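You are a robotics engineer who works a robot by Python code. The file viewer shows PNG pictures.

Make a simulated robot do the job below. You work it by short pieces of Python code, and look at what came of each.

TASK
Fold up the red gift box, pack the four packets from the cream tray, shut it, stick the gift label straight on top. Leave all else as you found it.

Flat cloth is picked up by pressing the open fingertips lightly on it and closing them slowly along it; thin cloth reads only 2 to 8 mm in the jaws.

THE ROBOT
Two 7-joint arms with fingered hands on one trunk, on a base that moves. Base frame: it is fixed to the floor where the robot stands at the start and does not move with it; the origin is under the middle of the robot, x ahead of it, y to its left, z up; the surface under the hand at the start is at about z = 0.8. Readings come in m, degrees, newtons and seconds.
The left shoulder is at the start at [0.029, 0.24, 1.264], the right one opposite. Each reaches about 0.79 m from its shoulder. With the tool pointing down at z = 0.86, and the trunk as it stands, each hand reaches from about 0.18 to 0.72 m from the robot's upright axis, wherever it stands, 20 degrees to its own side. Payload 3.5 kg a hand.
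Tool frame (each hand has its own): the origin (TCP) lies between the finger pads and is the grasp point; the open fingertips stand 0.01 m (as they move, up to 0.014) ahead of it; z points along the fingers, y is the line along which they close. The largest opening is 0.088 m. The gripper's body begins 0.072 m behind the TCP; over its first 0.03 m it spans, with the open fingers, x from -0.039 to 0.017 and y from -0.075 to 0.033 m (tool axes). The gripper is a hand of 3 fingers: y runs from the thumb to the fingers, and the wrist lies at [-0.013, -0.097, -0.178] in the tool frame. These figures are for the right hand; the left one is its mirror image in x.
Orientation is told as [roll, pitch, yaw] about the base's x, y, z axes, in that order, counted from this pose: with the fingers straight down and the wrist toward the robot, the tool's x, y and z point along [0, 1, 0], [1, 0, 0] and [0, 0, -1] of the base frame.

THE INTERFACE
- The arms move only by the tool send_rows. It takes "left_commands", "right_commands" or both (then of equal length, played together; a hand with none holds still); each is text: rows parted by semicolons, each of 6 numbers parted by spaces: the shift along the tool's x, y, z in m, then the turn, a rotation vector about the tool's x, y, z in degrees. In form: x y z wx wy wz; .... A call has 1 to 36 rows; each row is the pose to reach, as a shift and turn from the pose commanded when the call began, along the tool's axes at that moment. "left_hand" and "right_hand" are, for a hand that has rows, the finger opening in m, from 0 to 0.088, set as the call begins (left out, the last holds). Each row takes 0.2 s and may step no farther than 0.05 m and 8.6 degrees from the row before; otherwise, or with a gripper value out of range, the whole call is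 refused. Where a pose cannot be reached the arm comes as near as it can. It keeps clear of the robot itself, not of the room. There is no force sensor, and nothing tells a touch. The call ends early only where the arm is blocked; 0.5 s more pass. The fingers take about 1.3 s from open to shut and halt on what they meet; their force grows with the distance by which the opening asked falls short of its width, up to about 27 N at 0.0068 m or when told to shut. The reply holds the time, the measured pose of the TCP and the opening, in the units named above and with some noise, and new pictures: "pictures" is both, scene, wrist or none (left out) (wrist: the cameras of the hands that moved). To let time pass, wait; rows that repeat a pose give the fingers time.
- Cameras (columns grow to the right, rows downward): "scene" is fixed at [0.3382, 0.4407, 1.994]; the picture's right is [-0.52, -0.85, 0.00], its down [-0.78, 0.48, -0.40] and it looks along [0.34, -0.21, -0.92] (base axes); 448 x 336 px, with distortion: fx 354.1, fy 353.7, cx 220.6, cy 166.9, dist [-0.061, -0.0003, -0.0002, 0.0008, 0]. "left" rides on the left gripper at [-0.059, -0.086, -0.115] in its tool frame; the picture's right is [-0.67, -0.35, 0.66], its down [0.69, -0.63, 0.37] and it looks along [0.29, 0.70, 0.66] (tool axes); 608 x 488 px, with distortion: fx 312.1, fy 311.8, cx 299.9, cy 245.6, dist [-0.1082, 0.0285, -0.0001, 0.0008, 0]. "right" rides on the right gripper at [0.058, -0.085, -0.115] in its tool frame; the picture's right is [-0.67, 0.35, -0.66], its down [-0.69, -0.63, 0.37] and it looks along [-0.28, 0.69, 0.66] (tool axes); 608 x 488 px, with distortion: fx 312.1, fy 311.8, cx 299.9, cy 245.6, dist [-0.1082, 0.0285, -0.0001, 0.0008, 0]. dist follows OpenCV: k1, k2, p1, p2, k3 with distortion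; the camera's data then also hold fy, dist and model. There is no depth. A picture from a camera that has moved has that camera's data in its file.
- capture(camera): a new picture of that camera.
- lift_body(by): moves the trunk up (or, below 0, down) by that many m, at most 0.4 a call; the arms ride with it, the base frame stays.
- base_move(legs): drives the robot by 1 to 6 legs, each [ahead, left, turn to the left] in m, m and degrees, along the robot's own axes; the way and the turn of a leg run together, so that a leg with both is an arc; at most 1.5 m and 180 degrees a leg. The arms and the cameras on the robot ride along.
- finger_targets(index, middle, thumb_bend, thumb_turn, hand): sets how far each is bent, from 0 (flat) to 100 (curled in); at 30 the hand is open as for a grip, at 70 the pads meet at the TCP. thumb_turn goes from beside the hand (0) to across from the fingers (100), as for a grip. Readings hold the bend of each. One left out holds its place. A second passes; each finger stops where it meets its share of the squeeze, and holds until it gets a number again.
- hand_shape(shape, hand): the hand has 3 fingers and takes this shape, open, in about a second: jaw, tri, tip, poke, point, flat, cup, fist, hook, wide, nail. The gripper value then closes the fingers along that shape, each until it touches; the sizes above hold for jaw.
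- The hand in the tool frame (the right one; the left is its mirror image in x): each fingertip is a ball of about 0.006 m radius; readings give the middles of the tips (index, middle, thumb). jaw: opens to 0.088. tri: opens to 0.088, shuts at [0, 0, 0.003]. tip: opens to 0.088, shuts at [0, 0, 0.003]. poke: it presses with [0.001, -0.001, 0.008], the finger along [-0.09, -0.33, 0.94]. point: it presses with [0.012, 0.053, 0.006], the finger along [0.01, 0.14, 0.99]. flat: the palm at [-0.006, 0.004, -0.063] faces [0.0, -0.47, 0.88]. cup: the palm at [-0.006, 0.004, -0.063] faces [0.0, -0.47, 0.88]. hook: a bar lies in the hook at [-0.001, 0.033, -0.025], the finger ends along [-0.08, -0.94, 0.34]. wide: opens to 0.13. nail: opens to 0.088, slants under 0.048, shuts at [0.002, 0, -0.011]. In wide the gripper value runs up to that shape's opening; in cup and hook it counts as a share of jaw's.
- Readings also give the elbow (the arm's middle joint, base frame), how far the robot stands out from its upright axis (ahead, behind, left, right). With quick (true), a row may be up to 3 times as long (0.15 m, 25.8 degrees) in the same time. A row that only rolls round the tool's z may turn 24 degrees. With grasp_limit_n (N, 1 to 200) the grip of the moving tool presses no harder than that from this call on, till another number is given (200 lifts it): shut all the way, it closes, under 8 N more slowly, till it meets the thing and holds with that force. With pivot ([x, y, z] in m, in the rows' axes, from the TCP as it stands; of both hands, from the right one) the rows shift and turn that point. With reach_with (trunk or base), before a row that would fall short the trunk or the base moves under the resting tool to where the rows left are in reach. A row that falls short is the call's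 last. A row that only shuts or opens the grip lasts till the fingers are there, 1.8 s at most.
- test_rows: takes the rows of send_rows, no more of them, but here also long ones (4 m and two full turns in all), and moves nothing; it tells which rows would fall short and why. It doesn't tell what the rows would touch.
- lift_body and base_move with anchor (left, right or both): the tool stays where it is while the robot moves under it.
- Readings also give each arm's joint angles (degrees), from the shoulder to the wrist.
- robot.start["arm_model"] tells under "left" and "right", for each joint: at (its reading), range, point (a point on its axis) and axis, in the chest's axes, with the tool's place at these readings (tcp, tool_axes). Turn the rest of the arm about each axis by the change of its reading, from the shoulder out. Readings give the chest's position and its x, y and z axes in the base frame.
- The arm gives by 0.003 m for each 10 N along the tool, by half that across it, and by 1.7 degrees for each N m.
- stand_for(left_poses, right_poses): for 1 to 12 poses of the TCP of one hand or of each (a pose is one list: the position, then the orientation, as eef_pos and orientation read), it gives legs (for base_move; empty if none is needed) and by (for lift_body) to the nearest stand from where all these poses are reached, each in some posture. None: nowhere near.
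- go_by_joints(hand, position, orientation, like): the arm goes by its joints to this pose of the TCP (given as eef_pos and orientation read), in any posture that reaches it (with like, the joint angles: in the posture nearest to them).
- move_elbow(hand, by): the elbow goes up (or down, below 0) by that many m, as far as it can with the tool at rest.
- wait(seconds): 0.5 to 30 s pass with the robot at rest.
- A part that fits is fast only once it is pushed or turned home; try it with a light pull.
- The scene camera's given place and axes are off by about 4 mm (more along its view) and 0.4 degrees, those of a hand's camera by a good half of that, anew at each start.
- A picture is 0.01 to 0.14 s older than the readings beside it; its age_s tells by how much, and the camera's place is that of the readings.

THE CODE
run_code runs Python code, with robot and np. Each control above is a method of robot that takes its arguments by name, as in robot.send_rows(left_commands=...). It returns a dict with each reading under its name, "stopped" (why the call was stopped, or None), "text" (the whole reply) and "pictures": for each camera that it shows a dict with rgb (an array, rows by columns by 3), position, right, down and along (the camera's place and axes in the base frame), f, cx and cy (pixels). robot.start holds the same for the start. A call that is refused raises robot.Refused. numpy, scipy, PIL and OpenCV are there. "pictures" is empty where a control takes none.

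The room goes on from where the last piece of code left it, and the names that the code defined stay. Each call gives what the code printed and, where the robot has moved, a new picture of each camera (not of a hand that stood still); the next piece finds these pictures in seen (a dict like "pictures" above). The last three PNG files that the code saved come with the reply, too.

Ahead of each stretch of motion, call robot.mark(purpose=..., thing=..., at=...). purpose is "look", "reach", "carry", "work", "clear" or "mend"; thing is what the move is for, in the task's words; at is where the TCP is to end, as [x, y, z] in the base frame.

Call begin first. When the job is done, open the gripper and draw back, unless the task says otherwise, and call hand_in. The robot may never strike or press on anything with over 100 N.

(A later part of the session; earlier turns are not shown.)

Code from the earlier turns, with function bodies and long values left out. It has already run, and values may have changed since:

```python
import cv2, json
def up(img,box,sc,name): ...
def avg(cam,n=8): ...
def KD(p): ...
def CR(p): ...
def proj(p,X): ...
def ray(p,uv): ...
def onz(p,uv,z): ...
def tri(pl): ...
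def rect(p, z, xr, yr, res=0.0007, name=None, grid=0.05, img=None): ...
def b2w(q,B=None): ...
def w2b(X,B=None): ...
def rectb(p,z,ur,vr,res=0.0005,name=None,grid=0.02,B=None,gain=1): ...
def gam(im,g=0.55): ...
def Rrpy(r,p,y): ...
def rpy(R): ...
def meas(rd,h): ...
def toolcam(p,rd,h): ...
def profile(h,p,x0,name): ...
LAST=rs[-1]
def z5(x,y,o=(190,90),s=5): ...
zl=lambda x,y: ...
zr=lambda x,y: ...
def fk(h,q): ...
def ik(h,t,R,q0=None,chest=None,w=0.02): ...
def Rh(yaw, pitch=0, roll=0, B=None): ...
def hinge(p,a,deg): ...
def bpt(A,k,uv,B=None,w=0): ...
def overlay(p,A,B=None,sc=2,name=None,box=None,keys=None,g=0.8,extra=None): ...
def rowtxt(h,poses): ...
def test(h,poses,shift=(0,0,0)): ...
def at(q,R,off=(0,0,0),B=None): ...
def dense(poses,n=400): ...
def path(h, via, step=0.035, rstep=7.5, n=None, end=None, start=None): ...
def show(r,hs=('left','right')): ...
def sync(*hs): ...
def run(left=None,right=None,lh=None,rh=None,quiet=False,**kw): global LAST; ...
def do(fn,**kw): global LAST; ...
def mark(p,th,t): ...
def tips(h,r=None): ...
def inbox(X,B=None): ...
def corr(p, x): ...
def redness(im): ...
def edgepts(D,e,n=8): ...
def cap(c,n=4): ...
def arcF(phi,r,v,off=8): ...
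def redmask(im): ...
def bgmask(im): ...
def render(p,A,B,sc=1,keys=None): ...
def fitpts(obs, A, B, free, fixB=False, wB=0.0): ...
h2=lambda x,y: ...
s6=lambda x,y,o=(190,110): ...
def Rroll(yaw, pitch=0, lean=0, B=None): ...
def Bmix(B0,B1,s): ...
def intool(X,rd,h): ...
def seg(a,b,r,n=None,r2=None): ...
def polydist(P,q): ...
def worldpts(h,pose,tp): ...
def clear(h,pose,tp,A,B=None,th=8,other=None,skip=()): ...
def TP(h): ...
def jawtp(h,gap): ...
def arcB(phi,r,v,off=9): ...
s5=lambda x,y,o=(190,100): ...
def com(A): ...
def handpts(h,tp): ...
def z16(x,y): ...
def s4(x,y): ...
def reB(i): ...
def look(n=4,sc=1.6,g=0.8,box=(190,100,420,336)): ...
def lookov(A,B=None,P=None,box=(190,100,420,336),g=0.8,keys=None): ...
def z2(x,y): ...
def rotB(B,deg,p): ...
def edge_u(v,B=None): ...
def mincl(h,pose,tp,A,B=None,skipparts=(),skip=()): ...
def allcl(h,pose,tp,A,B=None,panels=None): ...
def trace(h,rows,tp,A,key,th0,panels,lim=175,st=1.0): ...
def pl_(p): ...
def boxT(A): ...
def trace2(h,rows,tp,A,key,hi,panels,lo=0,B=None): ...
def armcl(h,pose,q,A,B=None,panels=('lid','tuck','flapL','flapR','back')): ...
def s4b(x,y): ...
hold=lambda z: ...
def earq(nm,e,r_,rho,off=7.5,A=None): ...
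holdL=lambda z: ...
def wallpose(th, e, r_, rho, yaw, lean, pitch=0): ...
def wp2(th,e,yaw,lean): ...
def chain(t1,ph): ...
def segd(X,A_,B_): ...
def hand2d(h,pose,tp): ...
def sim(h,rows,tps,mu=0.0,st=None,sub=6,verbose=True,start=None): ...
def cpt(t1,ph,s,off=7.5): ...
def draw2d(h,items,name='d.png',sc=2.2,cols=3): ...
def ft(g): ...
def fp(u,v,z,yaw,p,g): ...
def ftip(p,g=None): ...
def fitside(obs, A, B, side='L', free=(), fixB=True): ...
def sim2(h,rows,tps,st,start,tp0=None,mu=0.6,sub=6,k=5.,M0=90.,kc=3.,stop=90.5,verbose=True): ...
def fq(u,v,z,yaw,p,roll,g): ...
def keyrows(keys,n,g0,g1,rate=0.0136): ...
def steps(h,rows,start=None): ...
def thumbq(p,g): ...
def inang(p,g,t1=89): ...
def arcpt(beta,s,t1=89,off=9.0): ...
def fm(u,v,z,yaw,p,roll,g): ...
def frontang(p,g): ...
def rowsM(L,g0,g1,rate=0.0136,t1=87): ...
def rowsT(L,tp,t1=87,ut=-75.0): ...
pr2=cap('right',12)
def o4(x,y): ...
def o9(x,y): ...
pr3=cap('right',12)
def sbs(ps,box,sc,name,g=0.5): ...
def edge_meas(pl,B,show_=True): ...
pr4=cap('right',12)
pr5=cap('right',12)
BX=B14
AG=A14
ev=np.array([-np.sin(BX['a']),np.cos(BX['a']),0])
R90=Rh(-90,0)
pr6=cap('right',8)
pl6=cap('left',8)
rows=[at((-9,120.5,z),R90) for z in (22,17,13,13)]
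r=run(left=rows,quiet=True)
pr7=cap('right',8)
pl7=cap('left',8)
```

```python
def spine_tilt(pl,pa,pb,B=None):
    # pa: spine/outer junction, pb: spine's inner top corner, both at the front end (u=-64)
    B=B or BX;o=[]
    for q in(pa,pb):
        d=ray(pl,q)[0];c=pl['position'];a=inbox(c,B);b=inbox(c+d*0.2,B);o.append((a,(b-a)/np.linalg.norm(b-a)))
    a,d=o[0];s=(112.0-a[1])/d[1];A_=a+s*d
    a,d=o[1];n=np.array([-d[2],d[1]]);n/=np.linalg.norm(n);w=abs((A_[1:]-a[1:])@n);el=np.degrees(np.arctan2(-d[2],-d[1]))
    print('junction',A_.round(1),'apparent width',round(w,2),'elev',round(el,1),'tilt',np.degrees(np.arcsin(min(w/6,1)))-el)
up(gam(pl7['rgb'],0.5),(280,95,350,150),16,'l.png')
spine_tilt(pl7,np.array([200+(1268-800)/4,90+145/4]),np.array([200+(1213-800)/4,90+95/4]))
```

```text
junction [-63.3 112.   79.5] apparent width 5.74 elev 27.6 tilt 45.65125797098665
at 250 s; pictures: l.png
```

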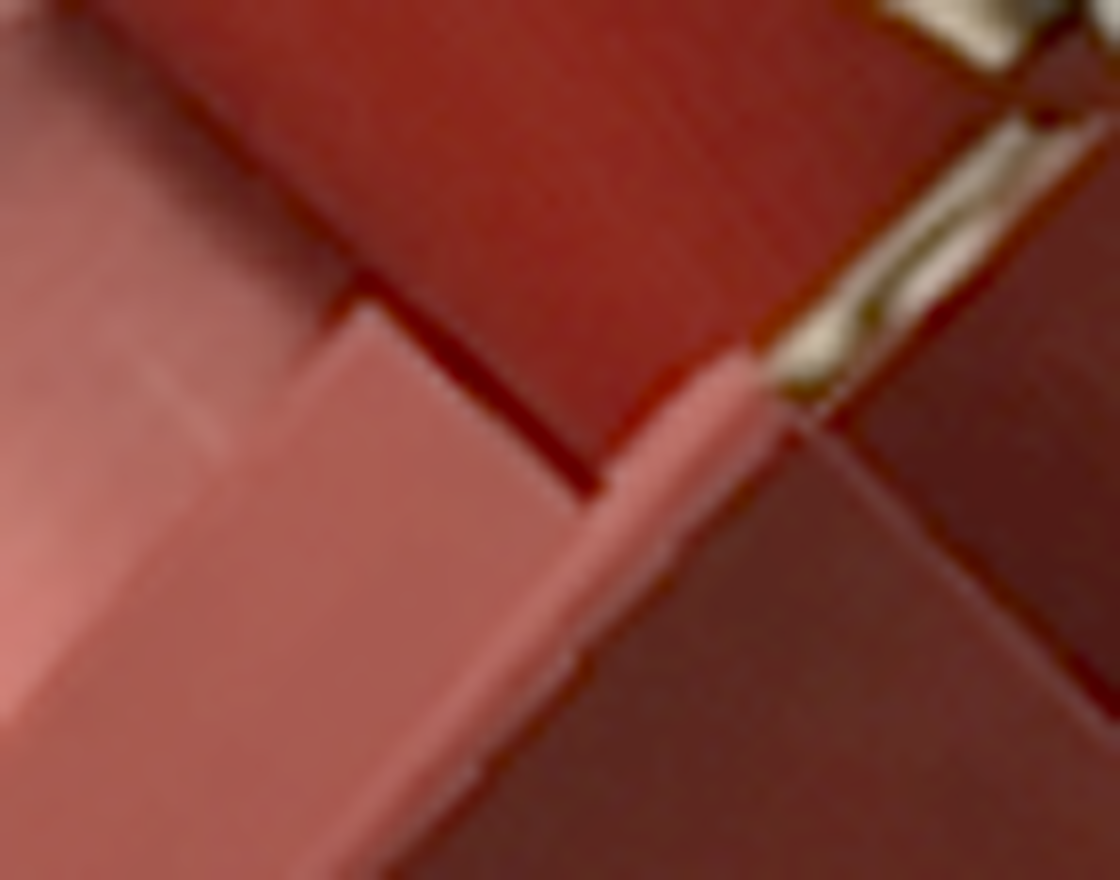

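```python
def o16(x,y): return np.array([280+(x+0.5)/16-0.5,95+(y+0.5)/16-0.5])
def onv(pl,q,v,B=None):
    B=B or BX;d=ray(pl,q)[0];c=pl['position'];a=inbox(c,B);b=inbox(c+d*0.5,B);return (a+(b-a)*(v-a[1])/(b[1]-a[1])).round(1)
print(inbox(pl7['position']))
for nm,q,v in(('outer top centre',(760,385),112.5),('outer corner',(800,428),113.75),('ear top near',(800,380),110.5),('ear top root',(1050,130),110.5),('front top',(1010,50),110.5),('spine in',(370,305),107),('spine root',(590,505),112)):
    print(nm,onv(pl7,o16(*q),v),onv(pl7,o16(*q),v-5))
print(onv(pl7,np.array([423,228.]),113.75),onv(pl7,np.array([423,228.]),108.75))
up(gam(pl7['rgb'],0.5),(300,80,440,260),6,'l.png')
```

```text
[-61.9 201.7 132.8]
outer top centre [-67.1 112.5  78.9] [-67.3 107.5  75.9]
outer corner [-67.  113.8  78.3] [-67.2 108.8  75.2]
ear top near [-67.8 110.5  77.1] [-68.1 105.5  74. ]
ear top root [-74.6 110.5  76.6] [-75.3 105.5  73.5]
front top [-75.  110.5  78.5] [-75.8 105.5  75.5]
spine in [-63.1 107.   83.6] [-63.1 102.   80.9]
spine root [-63.2 112.   79.7] [-63.2 107.   76.7]
[-64.4 113.8   0.3] [-64.6 108.8  -7.2]
at 250 s; pictures: l.png
```

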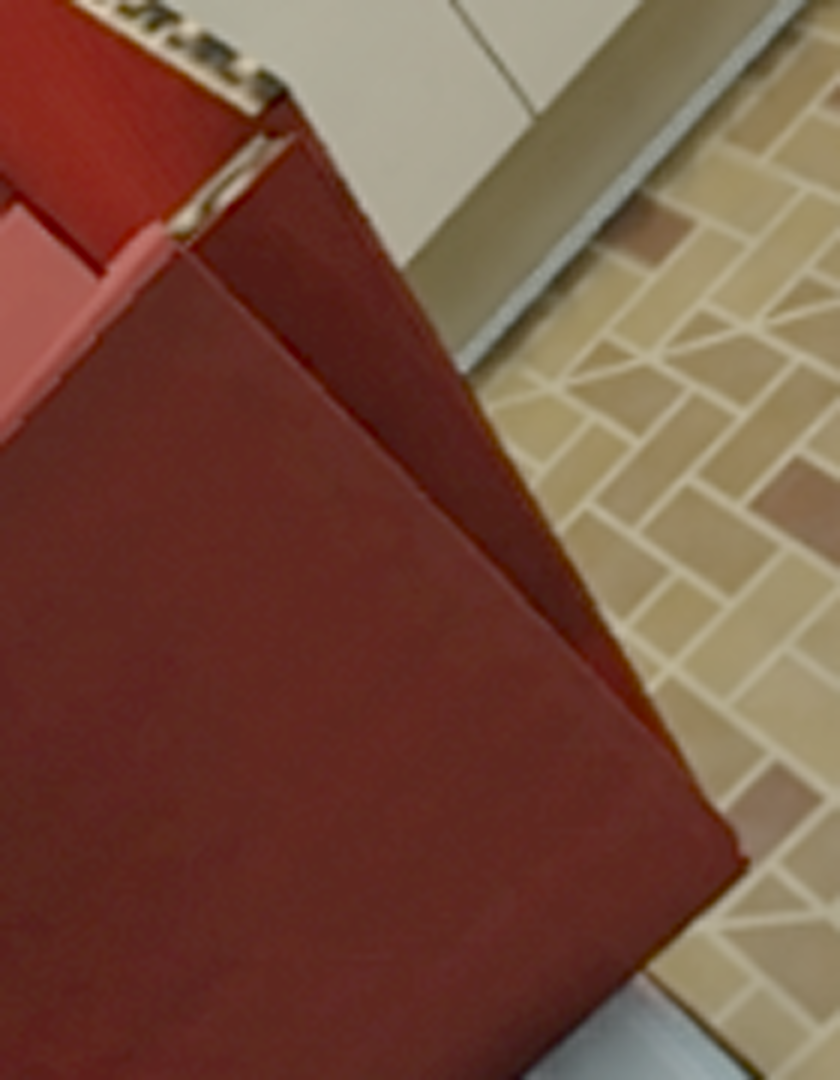

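```python
from scipy.ndimage import map_coordinates
import matplotlib;matplotlib.use('Agg');import matplotlib.pyplot as plt
def tabprof(p,guess):
    g=p['rgb'].astype(float);W=cv2.GaussianBlur(g[...,1]-0.3*g[...,0],(0,0),1.5)
    x0,y0=guess;sub=W[y0-12:y0+12,x0-12:x0+12];m=np.maximum(sub-np.percentile(sub,90),0);yy,xx=np.mgrid[y0-12:y0+12,x0-12:x0+12]
    c=np.array([(m*xx).sum(),(m*yy).sum()])/m.sum();e=np.array([0.61,0.79]);n=np.array([-0.79,0.61])
    s=np.arange(-7,9,0.2);pr_=np.mean([[map_coordinates(g[...,k],[(c+t*e)[1]+s*n[1],(c+t*e)[0]+s*n[0]],order=3) for k in(0,1)] for t in np.arange(-6,6.1,0.5)],0)
    return s,pr_,c
fig,ax=plt.subplots(1,2,figsize=(14,6))
for nm,p in(('pr2',pr2),('pr3',pr3),('pr4',pr4),('pr5',pr5),('pr6',pr6),('pr7',pr7)):
    s,q,c=tabprof(p,(331,131));print(nm,c.round(1))
    for k in(0,1): ax[k].plot(s,q[k],label=nm)
ax[0].legend();ax[0].grid();ax[1].grid();plt.savefig('d.png');plt.close()
sbs([pr2,pr3,pr4,pr7],(312,108,356,156),10,'r.png',0.55)
```

```text
Traceback (most recent call last):
  File "code153", line 2, in <module>
    import matplotlib;matplotlib.use('Agg');import matplotlib.pyplot as plt
    ^^^^^^^^^^^^^^^^^
ModuleNotFoundError: No module named 'matplotlib'
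at 250 s; pictures: none, as the robot has not moved
```

```python
from scipy.ndimage import map_coordinates
def tabprof(p,guess,st=0.5):
    g=p['rgb'].astype(float);W=cv2.GaussianBlur(g[...,1]-0.45*g[...,0],(0,0),1.0)
    x0,y0=guess;sub=W[y0-12:y0+12,x0-12:x0+12];m=np.maximum(sub-np.percentile(sub,93),0);yy,xx=np.mgrid[y0-12:y0+12,x0-12:x0+12]
    c=np.array([(m*xx).sum(),(m*yy).sum()])/m.sum();e=np.array([0.61,0.79]);n=np.array([-0.79,0.61])
    s=np.arange(-4,7.1,st);pr_=np.mean([[map_coordinates(g[...,k],[(c+t*e)[1]+s*n[1],(c+t*e)[0]+s*n[0]],order=3) for k in(0,1)] for t in np.arange(-6,6.1,0.5)],0)
    return s,pr_,c
np.set_printoptions(linewidth=200)
for nm,p in(('pr2',pr2),('pr3',pr3),('pr4',pr4),('pr5',pr5),('pr6',pr6),('pr7',pr7)):
    s,q,c=tabprof(p,(331,131));print(nm,c.round(1));print('  R',q[0].round().astype(int));print('  G',q[1].round().astype(int))
sbs([pr2,pr3,pr4,pr7],(312,108,356,156),10,'r.png',0.55)
```

```text
pr2 [329.4 131.2]
  R [ 46  44  43  40  36  35  49  72  79  58  34  33  48  61  68  72  77  82  87  90  94  97 101]
  G [ 7  7  7  7  5  9 27 53 62 41 15  9 19 27 29 29 31 34 36 38 39 41 43]
pr3 [330.  131.1]
  R [ 43  42  41  37  33  33  45  66  72  52  29  26  44  66  79  83  86  89  92  94  96  98 101]
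  G [ 7  7  7  6  4  8 25 49 57 37 11  4 16 31 38 38 37 38 39 39 40 41 43]
pr4 [330.1 127.9]
  R [ 40  38  37  34  30  29  41  61  68  51  27  17  29  54  77  90  93  95  96  98  99 100 103]
  G [ 6  6  5  5  3  6 21 45 54 37 12 -1  5 23 39 45 44 42 41 41 42 42 43]
pr5 [329.4 130.7]
  R [ 56  55  53  49  44  44  57  82  92  71  43  35  42  51  56  61  69  79  89  95  99 101 102]
  G [11 11 10  9  8 12 32 61 74 53 23 10 13 18 19 20 25 31 37 41 42 43 43]
pr6 [333.8 131.7]
  R [34 33 32 31 27 28 40 58 62 45 27 27 41 55 60 62 64 66 68 71 73 77 80]
  G [ 4  4  5  4  3  7 21 42 48 30 10  5 16 25 27 25 25 26 27 28 29 30 32]
pr7 [332.7 133.7]
  R [36 36 35 33 29 29 42 62 67 48 26 22 36 53 62 65 66 68 71 74 77 80 84]
  G [ 5  5  5  4  3  6 23 46 52 34 10  3 12 24 29 28 27 28 28 30 31 33 34]
at 250 s; pictures: r.png
```

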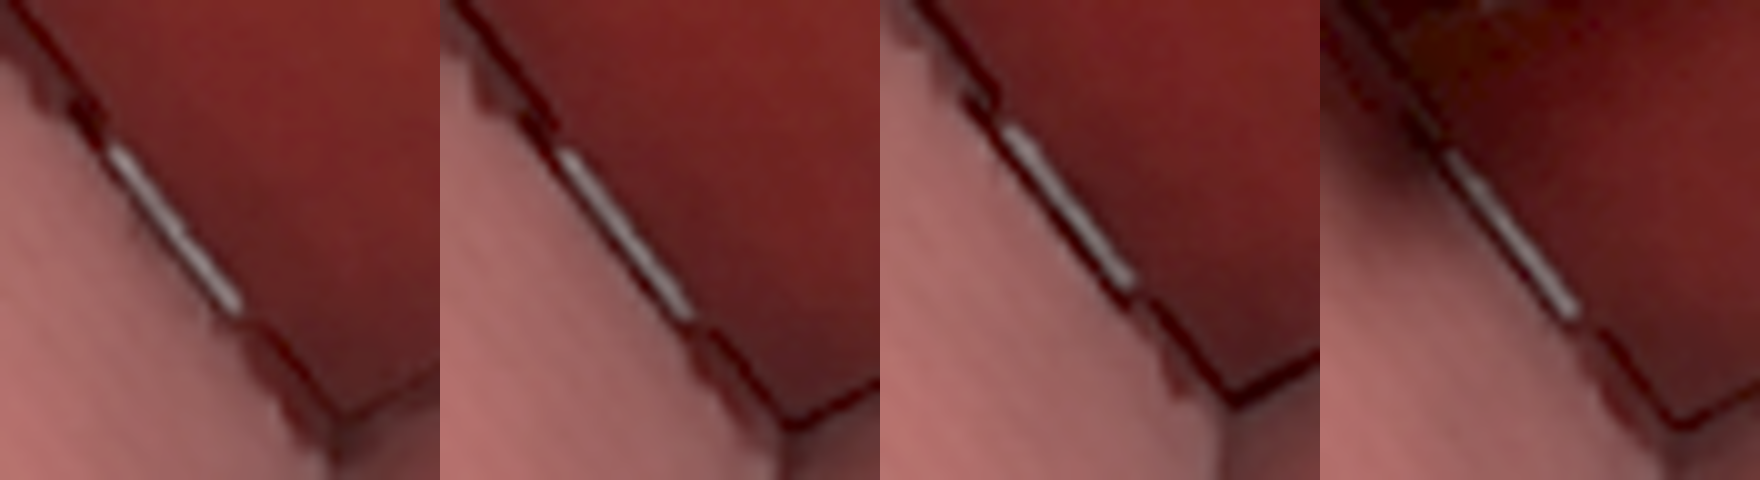

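```python
pp=np.array([0,0.015,0.002])
def pinch(v,z,p,u=-7): return at((u,v,z),Rh(-90,p),pp)
rows=[pinch(106,15,-1),pinch(106.5,19,-4),pinch(108,19.5,-8),pinch(109.5,19.5,-11),pinch(110,19.5,-12)]
print(steps('left',rows),test('left',rows))
r=run(left=rows,quiet=True);show(r)
print(inbox(tips('left')))
pr8=cap('right',8);pl8=cap('left',8)
for nm,p in(('pr4',pr4),('pr8',pr8)):
    s,q,c=tabprof(p,(331,131));print(nm,c.round(1));print('  R',q[0].round().astype(int));print('  G',q[1].round().astype(int))
sbs([pr3,pr4,pr7,pr8],(312,108,356,156),10,'r.png',0.55)
```

```text
(array([4., 3., 2., 2., 1.]), array([1., 3., 4., 3., 1.])) ['every row is in reach']
{"left joints allow a turn about the tool's z of": [180.0, -160.0]}
left pos [0.4765 0.1841 0.8232] box [ -3.  121.8  21.2] rpy [0.3, -8.9, -97.2] err mm [ 3.5 -3.8  2.9] deg [ 3.  -0.7  0.4] gap 0.0104 bend [57.0, 55.0, 70.0, 100.0]
   tips [[-5.1, 21.6, 4.1], [10.0, 22.9, 2.1], [0.5, 2.1, 1.3]] q [34.0, 40.1, -47.2, 74.7, 120.7, -73.2, -63.7]
right pos [ 0.4719 -0.0349  0.814 ] box [ 21.3 -95.9  12. ] rpy [-7.9, -3.0, 69.5] err mm [-0.2 -1.4  9. ] deg [-0.  -0.4 -0.1] gap 0.0001 bend [72.0, 73.0, 62.0, 100.0]
   tips [[4.9, -3.1, 1.8], [-7.3, -0.7, 0.1], [0.1, -10.8, 1.0]] q [23.5, 28.3, -44.4, 93.7, 61.4, -57.7, -13.8]
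[[ -8.   99.8  20.5]
 [  7.1  99.   22.7]
 [ -2.5 119.6  20.2]]
pr4 [330.1 127.9]
  R [ 40  38  37  34  30  29  41  61  68  51  27  17  29  54  77  90  93  95  96  98  99 100 103]
  G [ 6  6  5  5  3  6 21 45 54 37 12 -1  5 23 39 45 44 42 41 41 42 42 43]
pr8 [335.1 134.6]
  R [40 39 37 35 31 31 44 62 65 47 32 37 51 60 63 66 69 73 77 81 84 87 90]
  G [ 6  6  6  5  4  8 24 45 49 30 12 12 21 26 26 26 27 29 31 33 35 37 38]
at 251 s; pictures: scene, left, r.png
```

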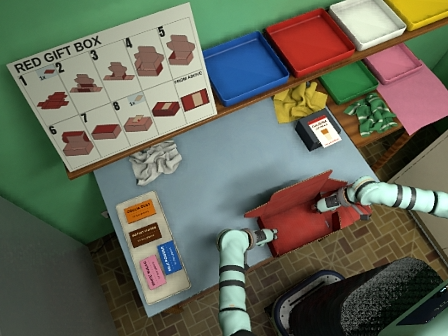

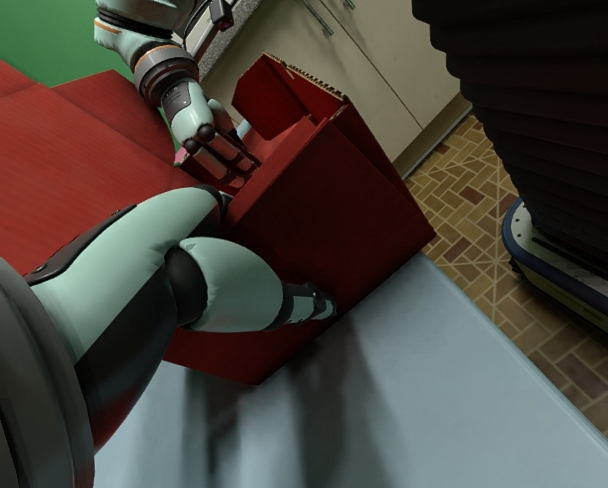

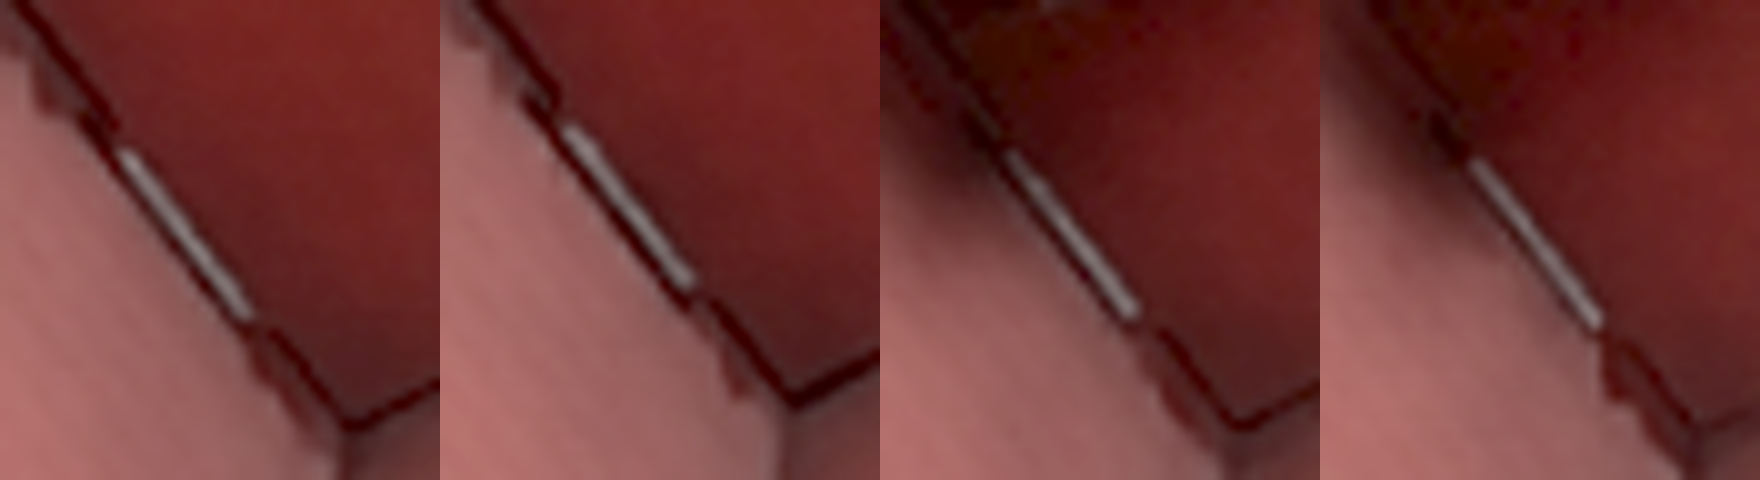

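```python
rows=[pinch(110,20,-6),pinch(110,20.5,0),pinch(110,21,6),pinch(110.5,21,10),pinch(111,21,13),pinch(111,21,13)]
print(steps('left',rows),test('left',rows))
print(clear('left',rows[-1],TP('left'),AG,th=12,other=worldpts('right',meas(LAST,'right'),TP('right'))))
r=run(left=rows,quiet=True);show(r)
print(inbox(tips('left')))
pr9=cap('right',8);pl9=cap('left',8)
for nm,p in(('pr4',pr4),('pr9',pr9)):
    s,q,c=tabprof(p,(331,131));print(nm,c.round(1));print('  R',q[0].round().astype(int));print('  G',q[1].round().astype(int))
sbs([pr3,pr4,pr8,pr9],(312,108,356,156),10,'r.png',0.55);up(gam(pl9['rgb'],0.6),(100,100,480,440),3,'l.png')
```

```text
(array([2., 2., 2., 1., 1., 0.]), array([6., 6., 6., 4., 3., 0.])) ['every row is in reach']
[(-8, 'middle', 'inL', (3, 259, -1)), (-7, 'index', 'inL', (-12, 256, -2)), (-1, 'index', 'efL', (-78, 168, 5)), (1, 'index', 'outL', (-12, 130, 7)), (1, 'middle', 'ebL', (89, 174, 7)), (2, 'thumb', 'outL', (-6, 137, -11)), (3, 'middle', 'outL', (3, 132, 9)), (4, 'thumb', 'efL', (-84, 174, -13)), (5, 'middle', 'efL', (-78, 183, 7)), (5, 'palm', 'inL', (-15, 184, -11)), (5, 'palm', 'spL', (-15, 209, -14)), (8, 'thumb', 'ebL', (94, 184, -13)), (8, 'thumb', 'spL', (-12, 172, -8)), (9, 'index', 'spL', (-17, 216, -2)), (10, 'index', 'ebL', (87, 190, 5)), (11, 'index', 'base', (-12, 105, 17)), (11, 'palm', 'outL', (-15, 210, 13))]
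{"left joints allow a turn about the tool's z of": [200.0, -150.0]}
left pos [0.4749 0.1879 0.8289] box [ -5.1 125.4  26.9] rpy [0.2, 13.0, -97.6] err mm [ 1.9 -0.   0.6] deg [-0.  -0.2 -0.1] gap 0.0122 bend [56.0, 55.0, 70.0, 100.0]
   tips [[-3.6, 22.0, 1.7], [8.6, 23.3, 1.7], [0.9, 5.9, 0.9]] q [42.8, 42.1, -59.5, 85.8, 98.8, -74.0, -36.1]
right pos [ 0.4724 -0.0327  0.814 ] box [ 21.5 -93.6  12. ] rpy [-7.9, -2.9, 69.5] err mm [0.3 0.8 9. ] deg [-0.1 -0.4 -0.1] gap 0.0001 bend [72.0, 73.0, 62.0, 100.0]
   tips [[4.9, -3.1, 1.8], [-7.7, -2.3, 1.7], [0.1, -10.8, 1.0]] q [23.5, 28.3, -44.4, 93.8, 61.3, -57.8, -13.7]
[[ -8.7 104.3  20.3]
 [  3.5 103.1  20. ]
 [ -4.2 119.8  24.7]]
pr4 [330.1 127.9]
  R [ 40  38  37  34  30  29  41  61  68  51  27  17  29  54  77  90  93  95  96  98  99 100 103]
  G [ 6  6  5  5  3  6 21 45 54 37 12 -1  5 23 39 45 44 42 41 41 42 42 43]
pr9 [336.1 131.9]
  R [25 25 24 23 21 23 31 38 36 24 13 11 20 35 48 55 56 58 59 60 62 65 68]
  G [ 2  3  3  2  2  5 14 24 23 11  1 -1  3 13 22 24 23 22 22 22 23 24 25]
at 253 s; pictures: scene, left, r.png, l.png
```

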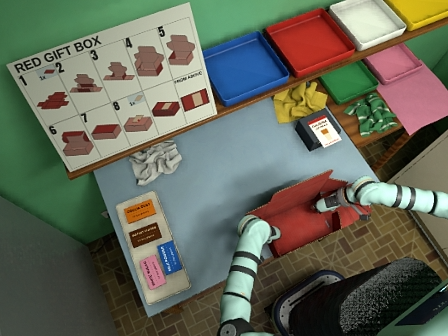

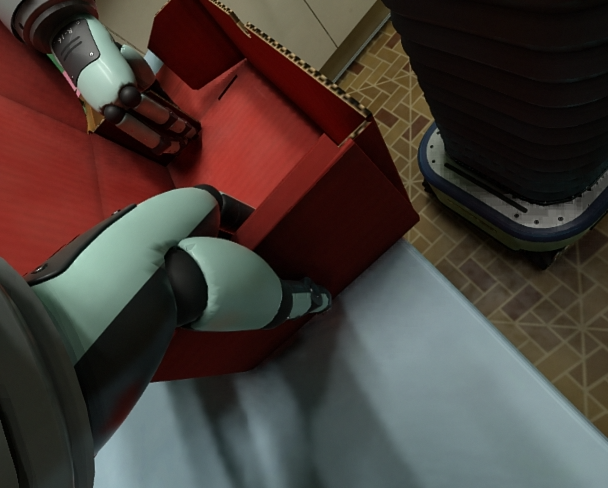

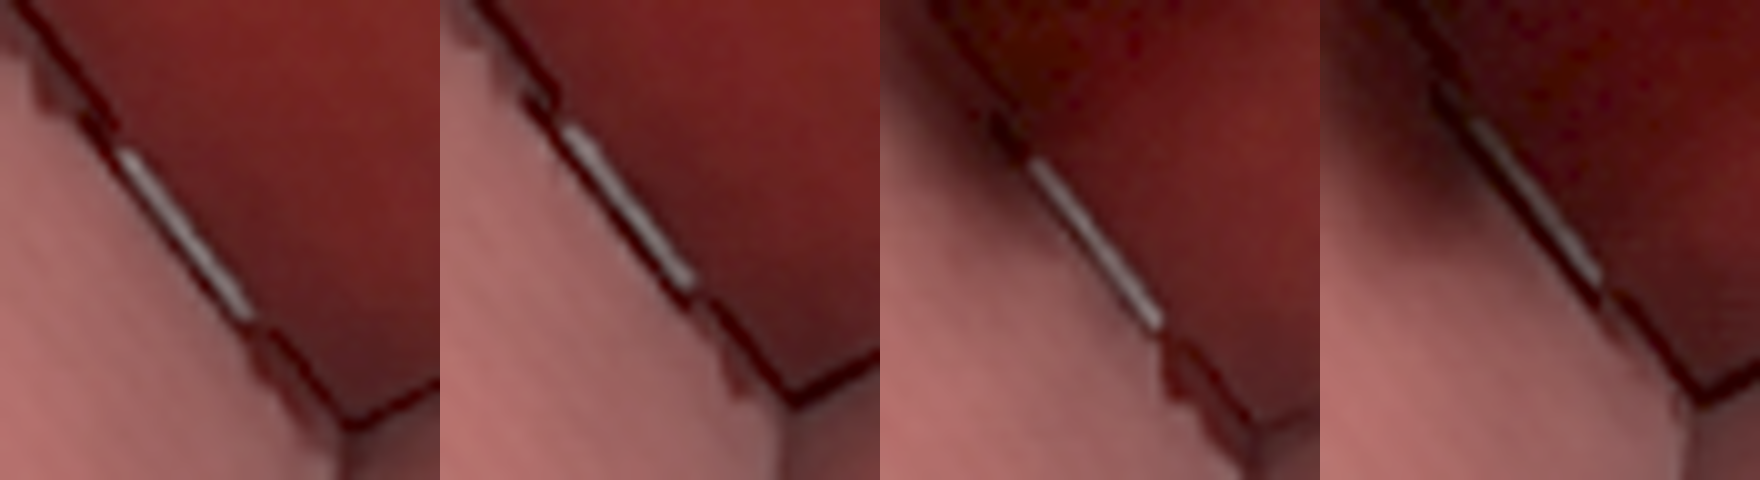

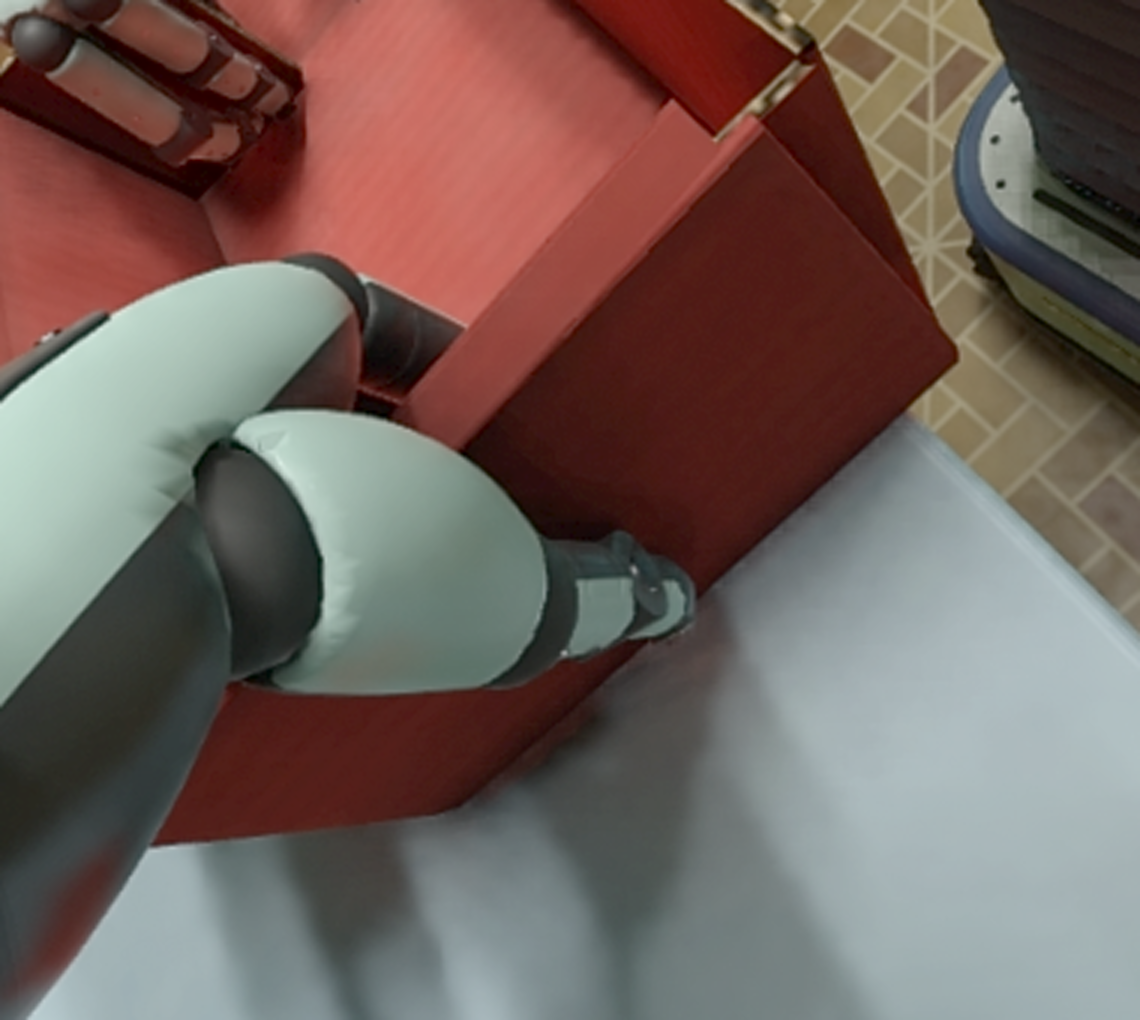

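```python
rows=[pinch(111,z,13) for z in (16,11,7,4,4)]
r=run(left=rows,quiet=True);show(r)
print([l for l in r['text'].split('\n') if not l.startswith(('left','right','stands','trunk','chest'))])
print(inbox(tips('left')))
pr10=cap('right',8);pl10=cap('left',8)
for nm,p in(('pr9',pr9),('pr10',pr10)):
    s,q,c=tabprof(p,(333,131));print(nm,c.round(1));print('  R',q[0].round().astype(int));print('  G',q[1].round().astype(int))
sbs([pr9,pr10],(255,0,440,170),5,'r.png');sbs([pl9,pl10],(250,90,400,240),6,'l.png',0.6)
```

```text
{"left joints allow a turn about the tool's z of": [200.0, -150.0]}
left pos [0.4746 0.1877 0.8225] box [ -5.4 125.1  20.5] rpy [0.3, 12.4, -97.4] err mm [ 1.6 -0.2 11.2] deg [-0.6 -0.2  0.1] gap 0.012 bend [57.0, 56.0, 70.0, 100.0]
   tips [[-4.8, 21.6, 2.2], [9.6, 23.1, 1.0], [-1.0, 4.9, 0.6]] q [42.1, 41.3, -59.2, 83.9, 98.8, -73.0, -38.4]
right pos [ 0.4702 -0.0341  0.8141] box [ 19.5 -95.3  12.1] rpy [-8.0, -3.0, 69.4] err mm [-1.9 -0.6  9.1] deg [-0.1 -0.5 -0.2] gap 0.0001 bend [72.0, 73.0, 62.0, 100.0]
   tips [[4.9, -3.1, 1.8], [-7.9, -0.7, 0.7], [0.1, -10.8, 1.0]] q [23.5, 28.3, -44.4, 93.4, 61.4, -57.5, -14.0]
['clock: 253.7', 'robot x, y, heading: [0.0592, 0.0289, 0.0]']
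[[-10.1 104.5  13.7]
 [  4.3 102.8  14.6]
 [ -6.4 120.5  18.9]]
pr9 [336.1 131.9]
  R [25 25 24 23 21 23 31 38 36 24 13 11 20 35 48 55 56 58 59 60 62 65 68]
  G [ 2  3  3  2  2  5 14 24 23 11  1 -1  3 13 22 24 23 22 22 22 23 24 25]
pr10 [335.4 133.1]
  R [25 24 24 23 21 22 30 39 38 27 15 11 17 31 46 55 58 59 60 62 63 66 69]
  G [ 2  2  3  3  2  5 14 24 24 14  3 -1  1 10 20 25 25 23 23 23 24 25 26]
at 254 s; pictures: scene, left, r.png, l.png
```

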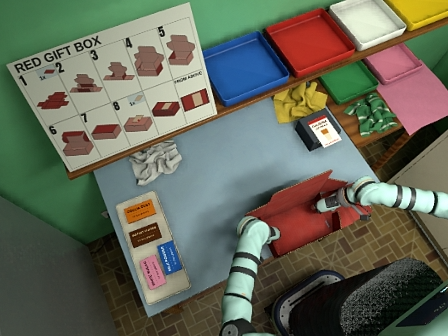

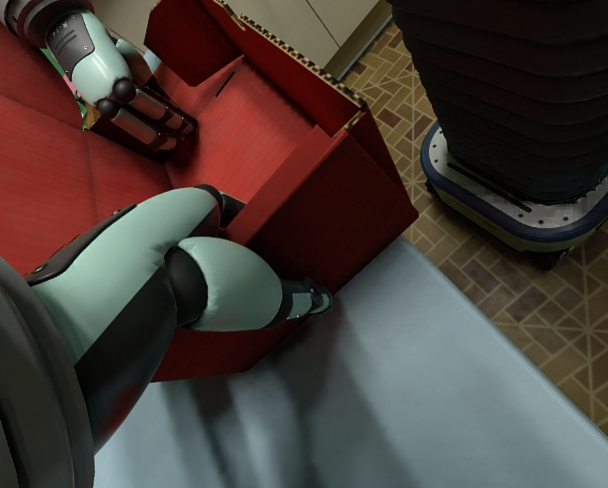

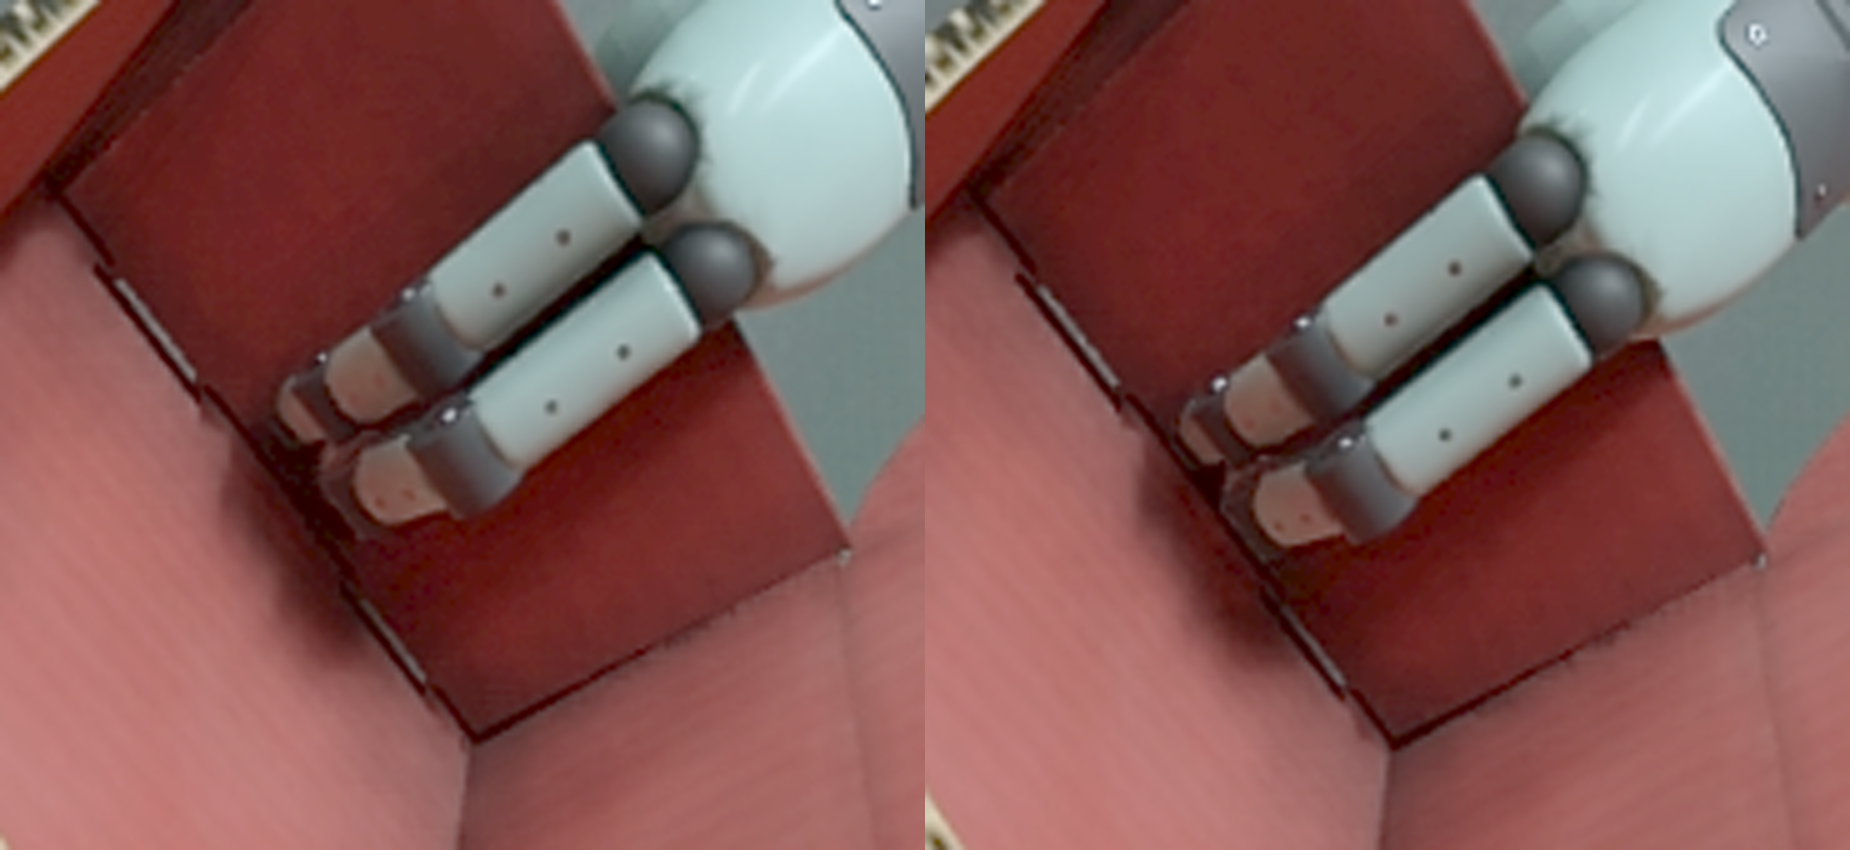

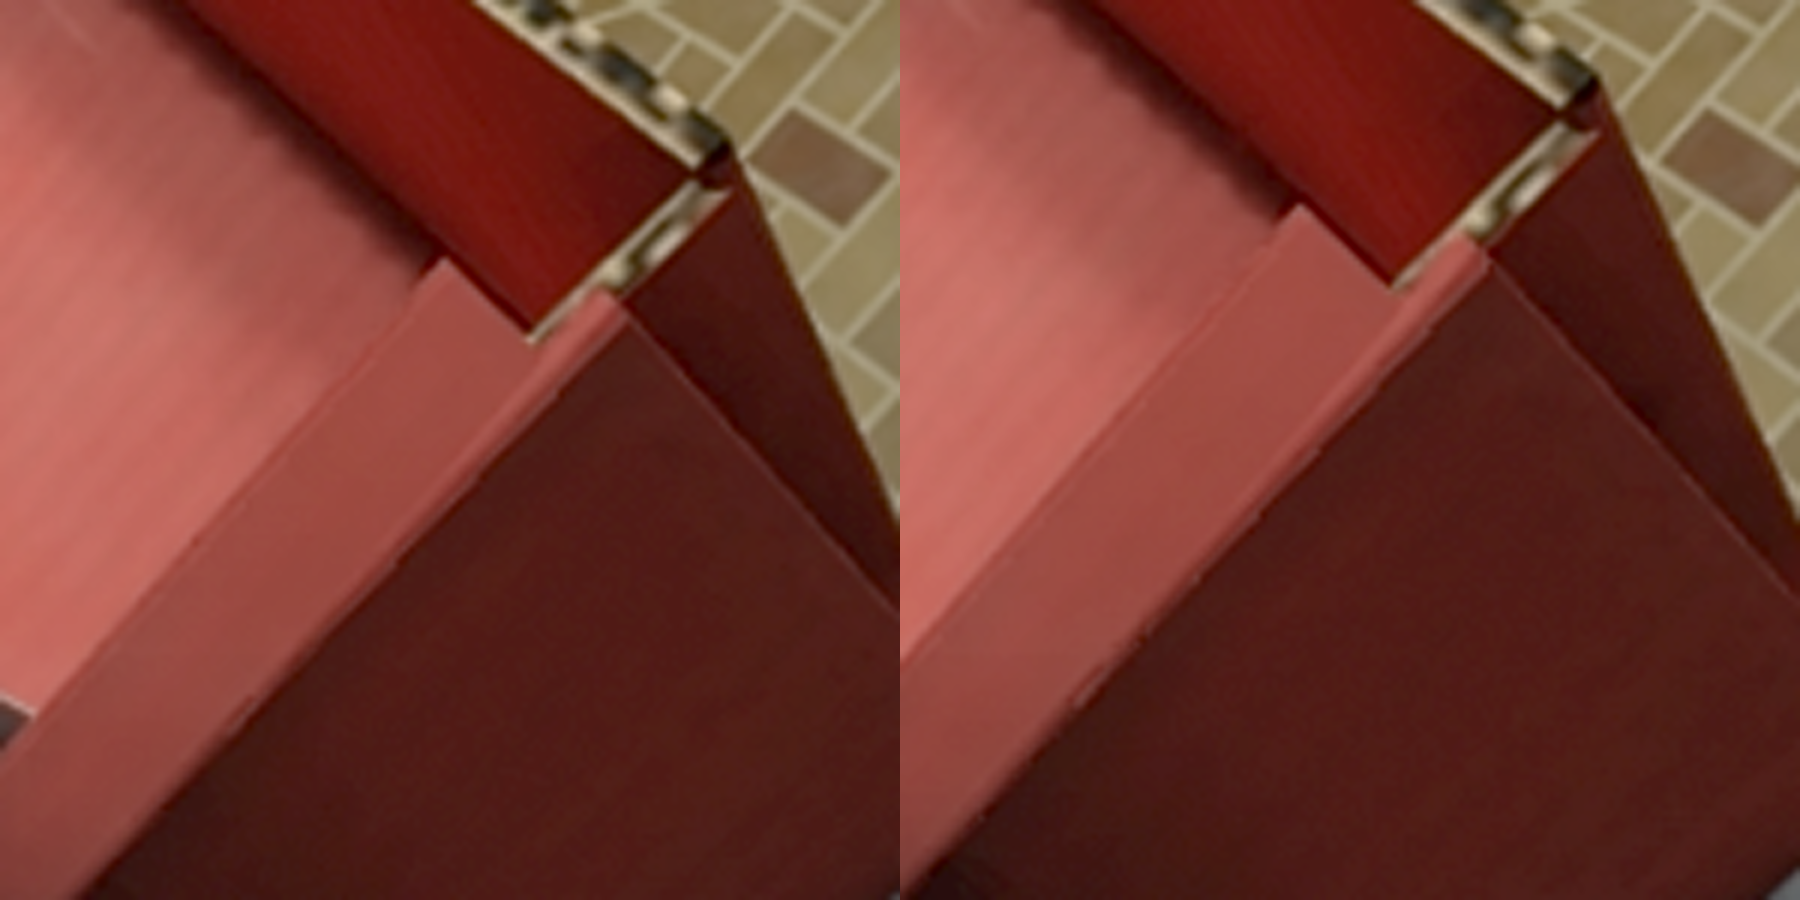

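```python
def o6(x,y): return np.array([250+(x+0.5)/6-0.5,90+(y+0.5)/6-0.5])
Bt=dict(c=BX['c']+ev[:2]*0.0026,a=BX['a'])
spine_tilt(pl9,o6(533,345),o6(447,258),Bt);spine_tilt(pl10,o6(1392-900,290),o6(1303-900,203),Bt)
Bt2=dict(c=BX['c']-ev[:2]*0.004,a=BX['a'])
spine_tilt(pl7,o16(590,505),o16(370,300),Bt2)
for pl_,pts in((pl10,(('outer top',o6(1472-900,245),112.5),('outer corner',o6(1490-900,263),113.75),('ear near',o6(1475-900,225),110.5),('ear root',o6(1578-900,125),110.5),('front top',o6(1582-900,90),110.5),('spine in',o6(403,203),107))),):
    for nm,q,v in pts: print(nm,onv(pl_,q,v,Bt))
up(gam(pl10['rgb'],0.5),(305,95,375,150),16,'l.png')
up(gam(pl10['rgb'],0.5),(170,170,290,270),9,'s.png')
```

```text
junction [-64.2 112.   79.3] apparent width 6.04 elev 45.7 tilt 44.33168081569191
junction [-64.6 112.   76.5] apparent width 6.02 elev 43.1 tilt 46.905102020897196
junction [-63.2 112.   77.3] apparent width 6.04 elev 27.4 tilt 62.5509830113958
outer top [-68.8 112.5  75. ]
outer corner [-68.7 113.8  74.5]
ear near [-69.7 110.5  73.6]
ear root [-76.6 110.5  73. ]
front top [-77.7 110.5  74.5]
spine in [-64.7 107.   80.1]
at 254 s; pictures: l.png, s.png
```

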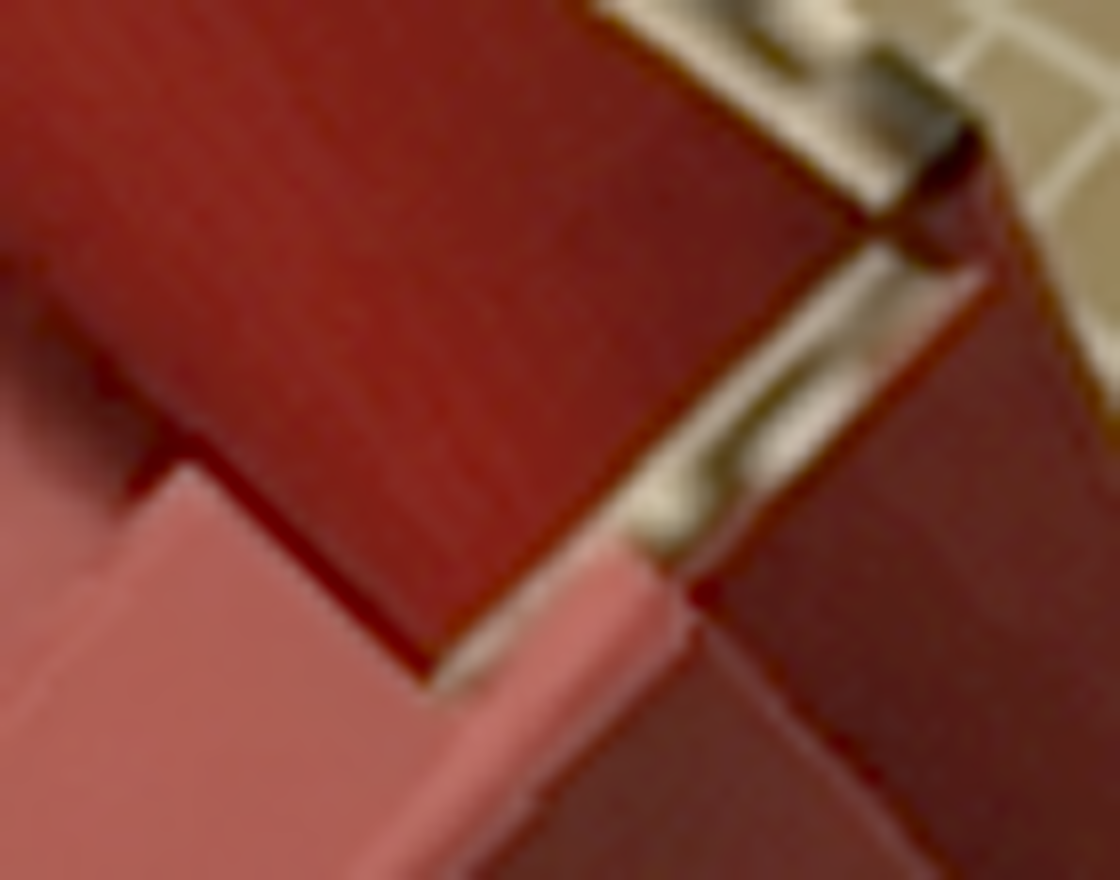

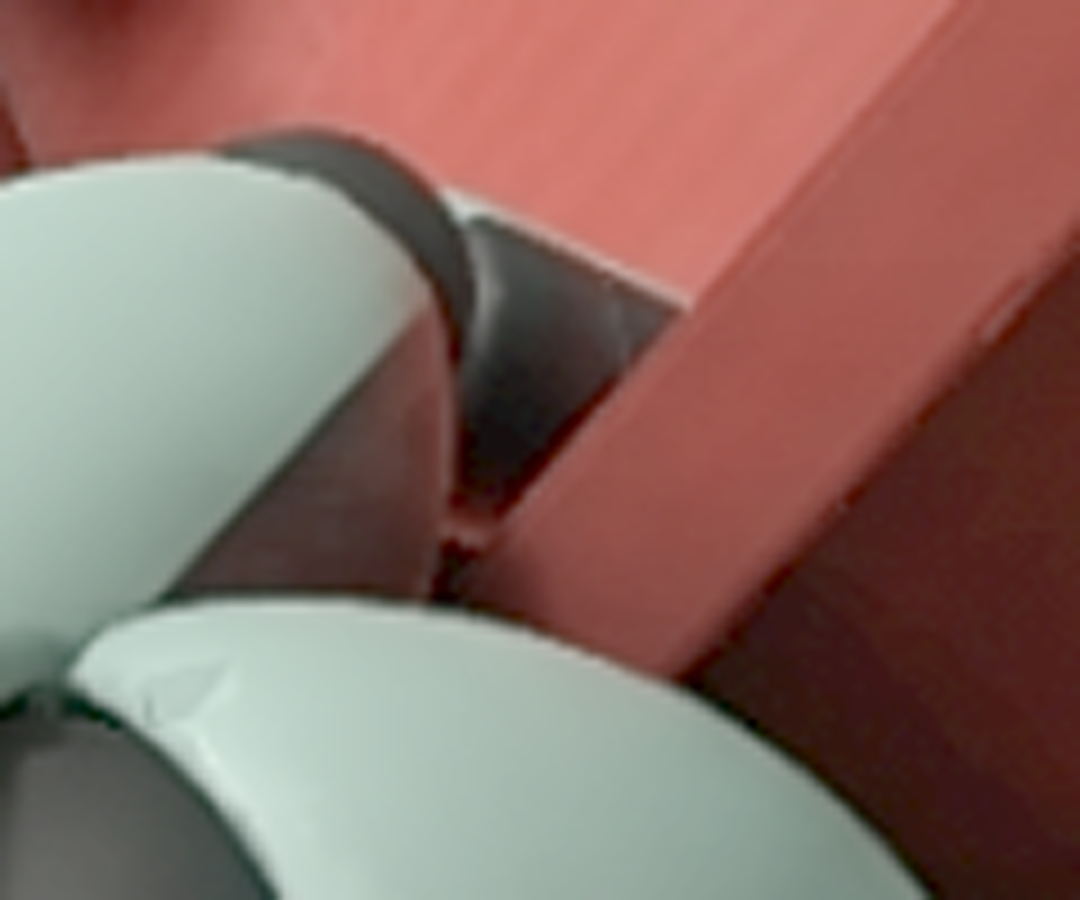

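```python
rows=[pinch(111,z,13) for z in (0.5,-2,-4,-4)]
r=run(left=rows,quiet=True);show(r)
print([l for l in r['text'].split('\n') if not l.startswith(('left','right','stands','trunk','chest'))])
print(inbox(tips('left')))
pr11=cap('right',8);pl11=cap('left',8)
sbs([pr10,pr11],(255,0,440,170),5,'r.png');sbs([pl10,pl11],(200,90,400,270),4,'l.png',0.6)
```

```text
{"left joints allow a turn about the tool's z of": [200.0, -150.0]}
left pos [0.4749 0.1865 0.8154] box [ -4.9 124.   13.4] rpy [0.4, 12.1, -97.4] err mm [ 1.9 -1.4 12.1] deg [-0.9 -0.3  0.1] gap 0.0113 bend [58.0, 57.0, 70.0, 100.0]
   tips [[-4.5, 21.5, 2.3], [8.8, 21.9, 0.5], [0.1, 5.2, 1.0]] q [41.7, 40.5, -59.1, 82.5, 98.6, -72.4, -39.6]
right pos [ 0.47   -0.0343  0.8141] box [ 19.4 -95.5  12.1] rpy [-8.1, -3.0, 69.4] err mm [-2.1 -0.8  9.1] deg [-0.1 -0.6 -0.2] gap 0.0001 bend [72.0, 73.0, 62.0, 100.0]
   tips [[4.9, -3.1, 1.8], [-7.9, -0.7, 0.7], [0.1, -10.8, 1.0]] q [23.6, 28.3, -44.4, 93.4, 61.4, -57.5, -14.1]
['clock: 254.6', 'robot x, y, heading: [0.0592, 0.0289, 0.0]']
[[ -9.3 103.4   6.6]
 [  3.9 102.7   8.4]
 [ -4.8 119.1  11.3]]
at 255 s; pictures: scene, left, r.png, l.png
```

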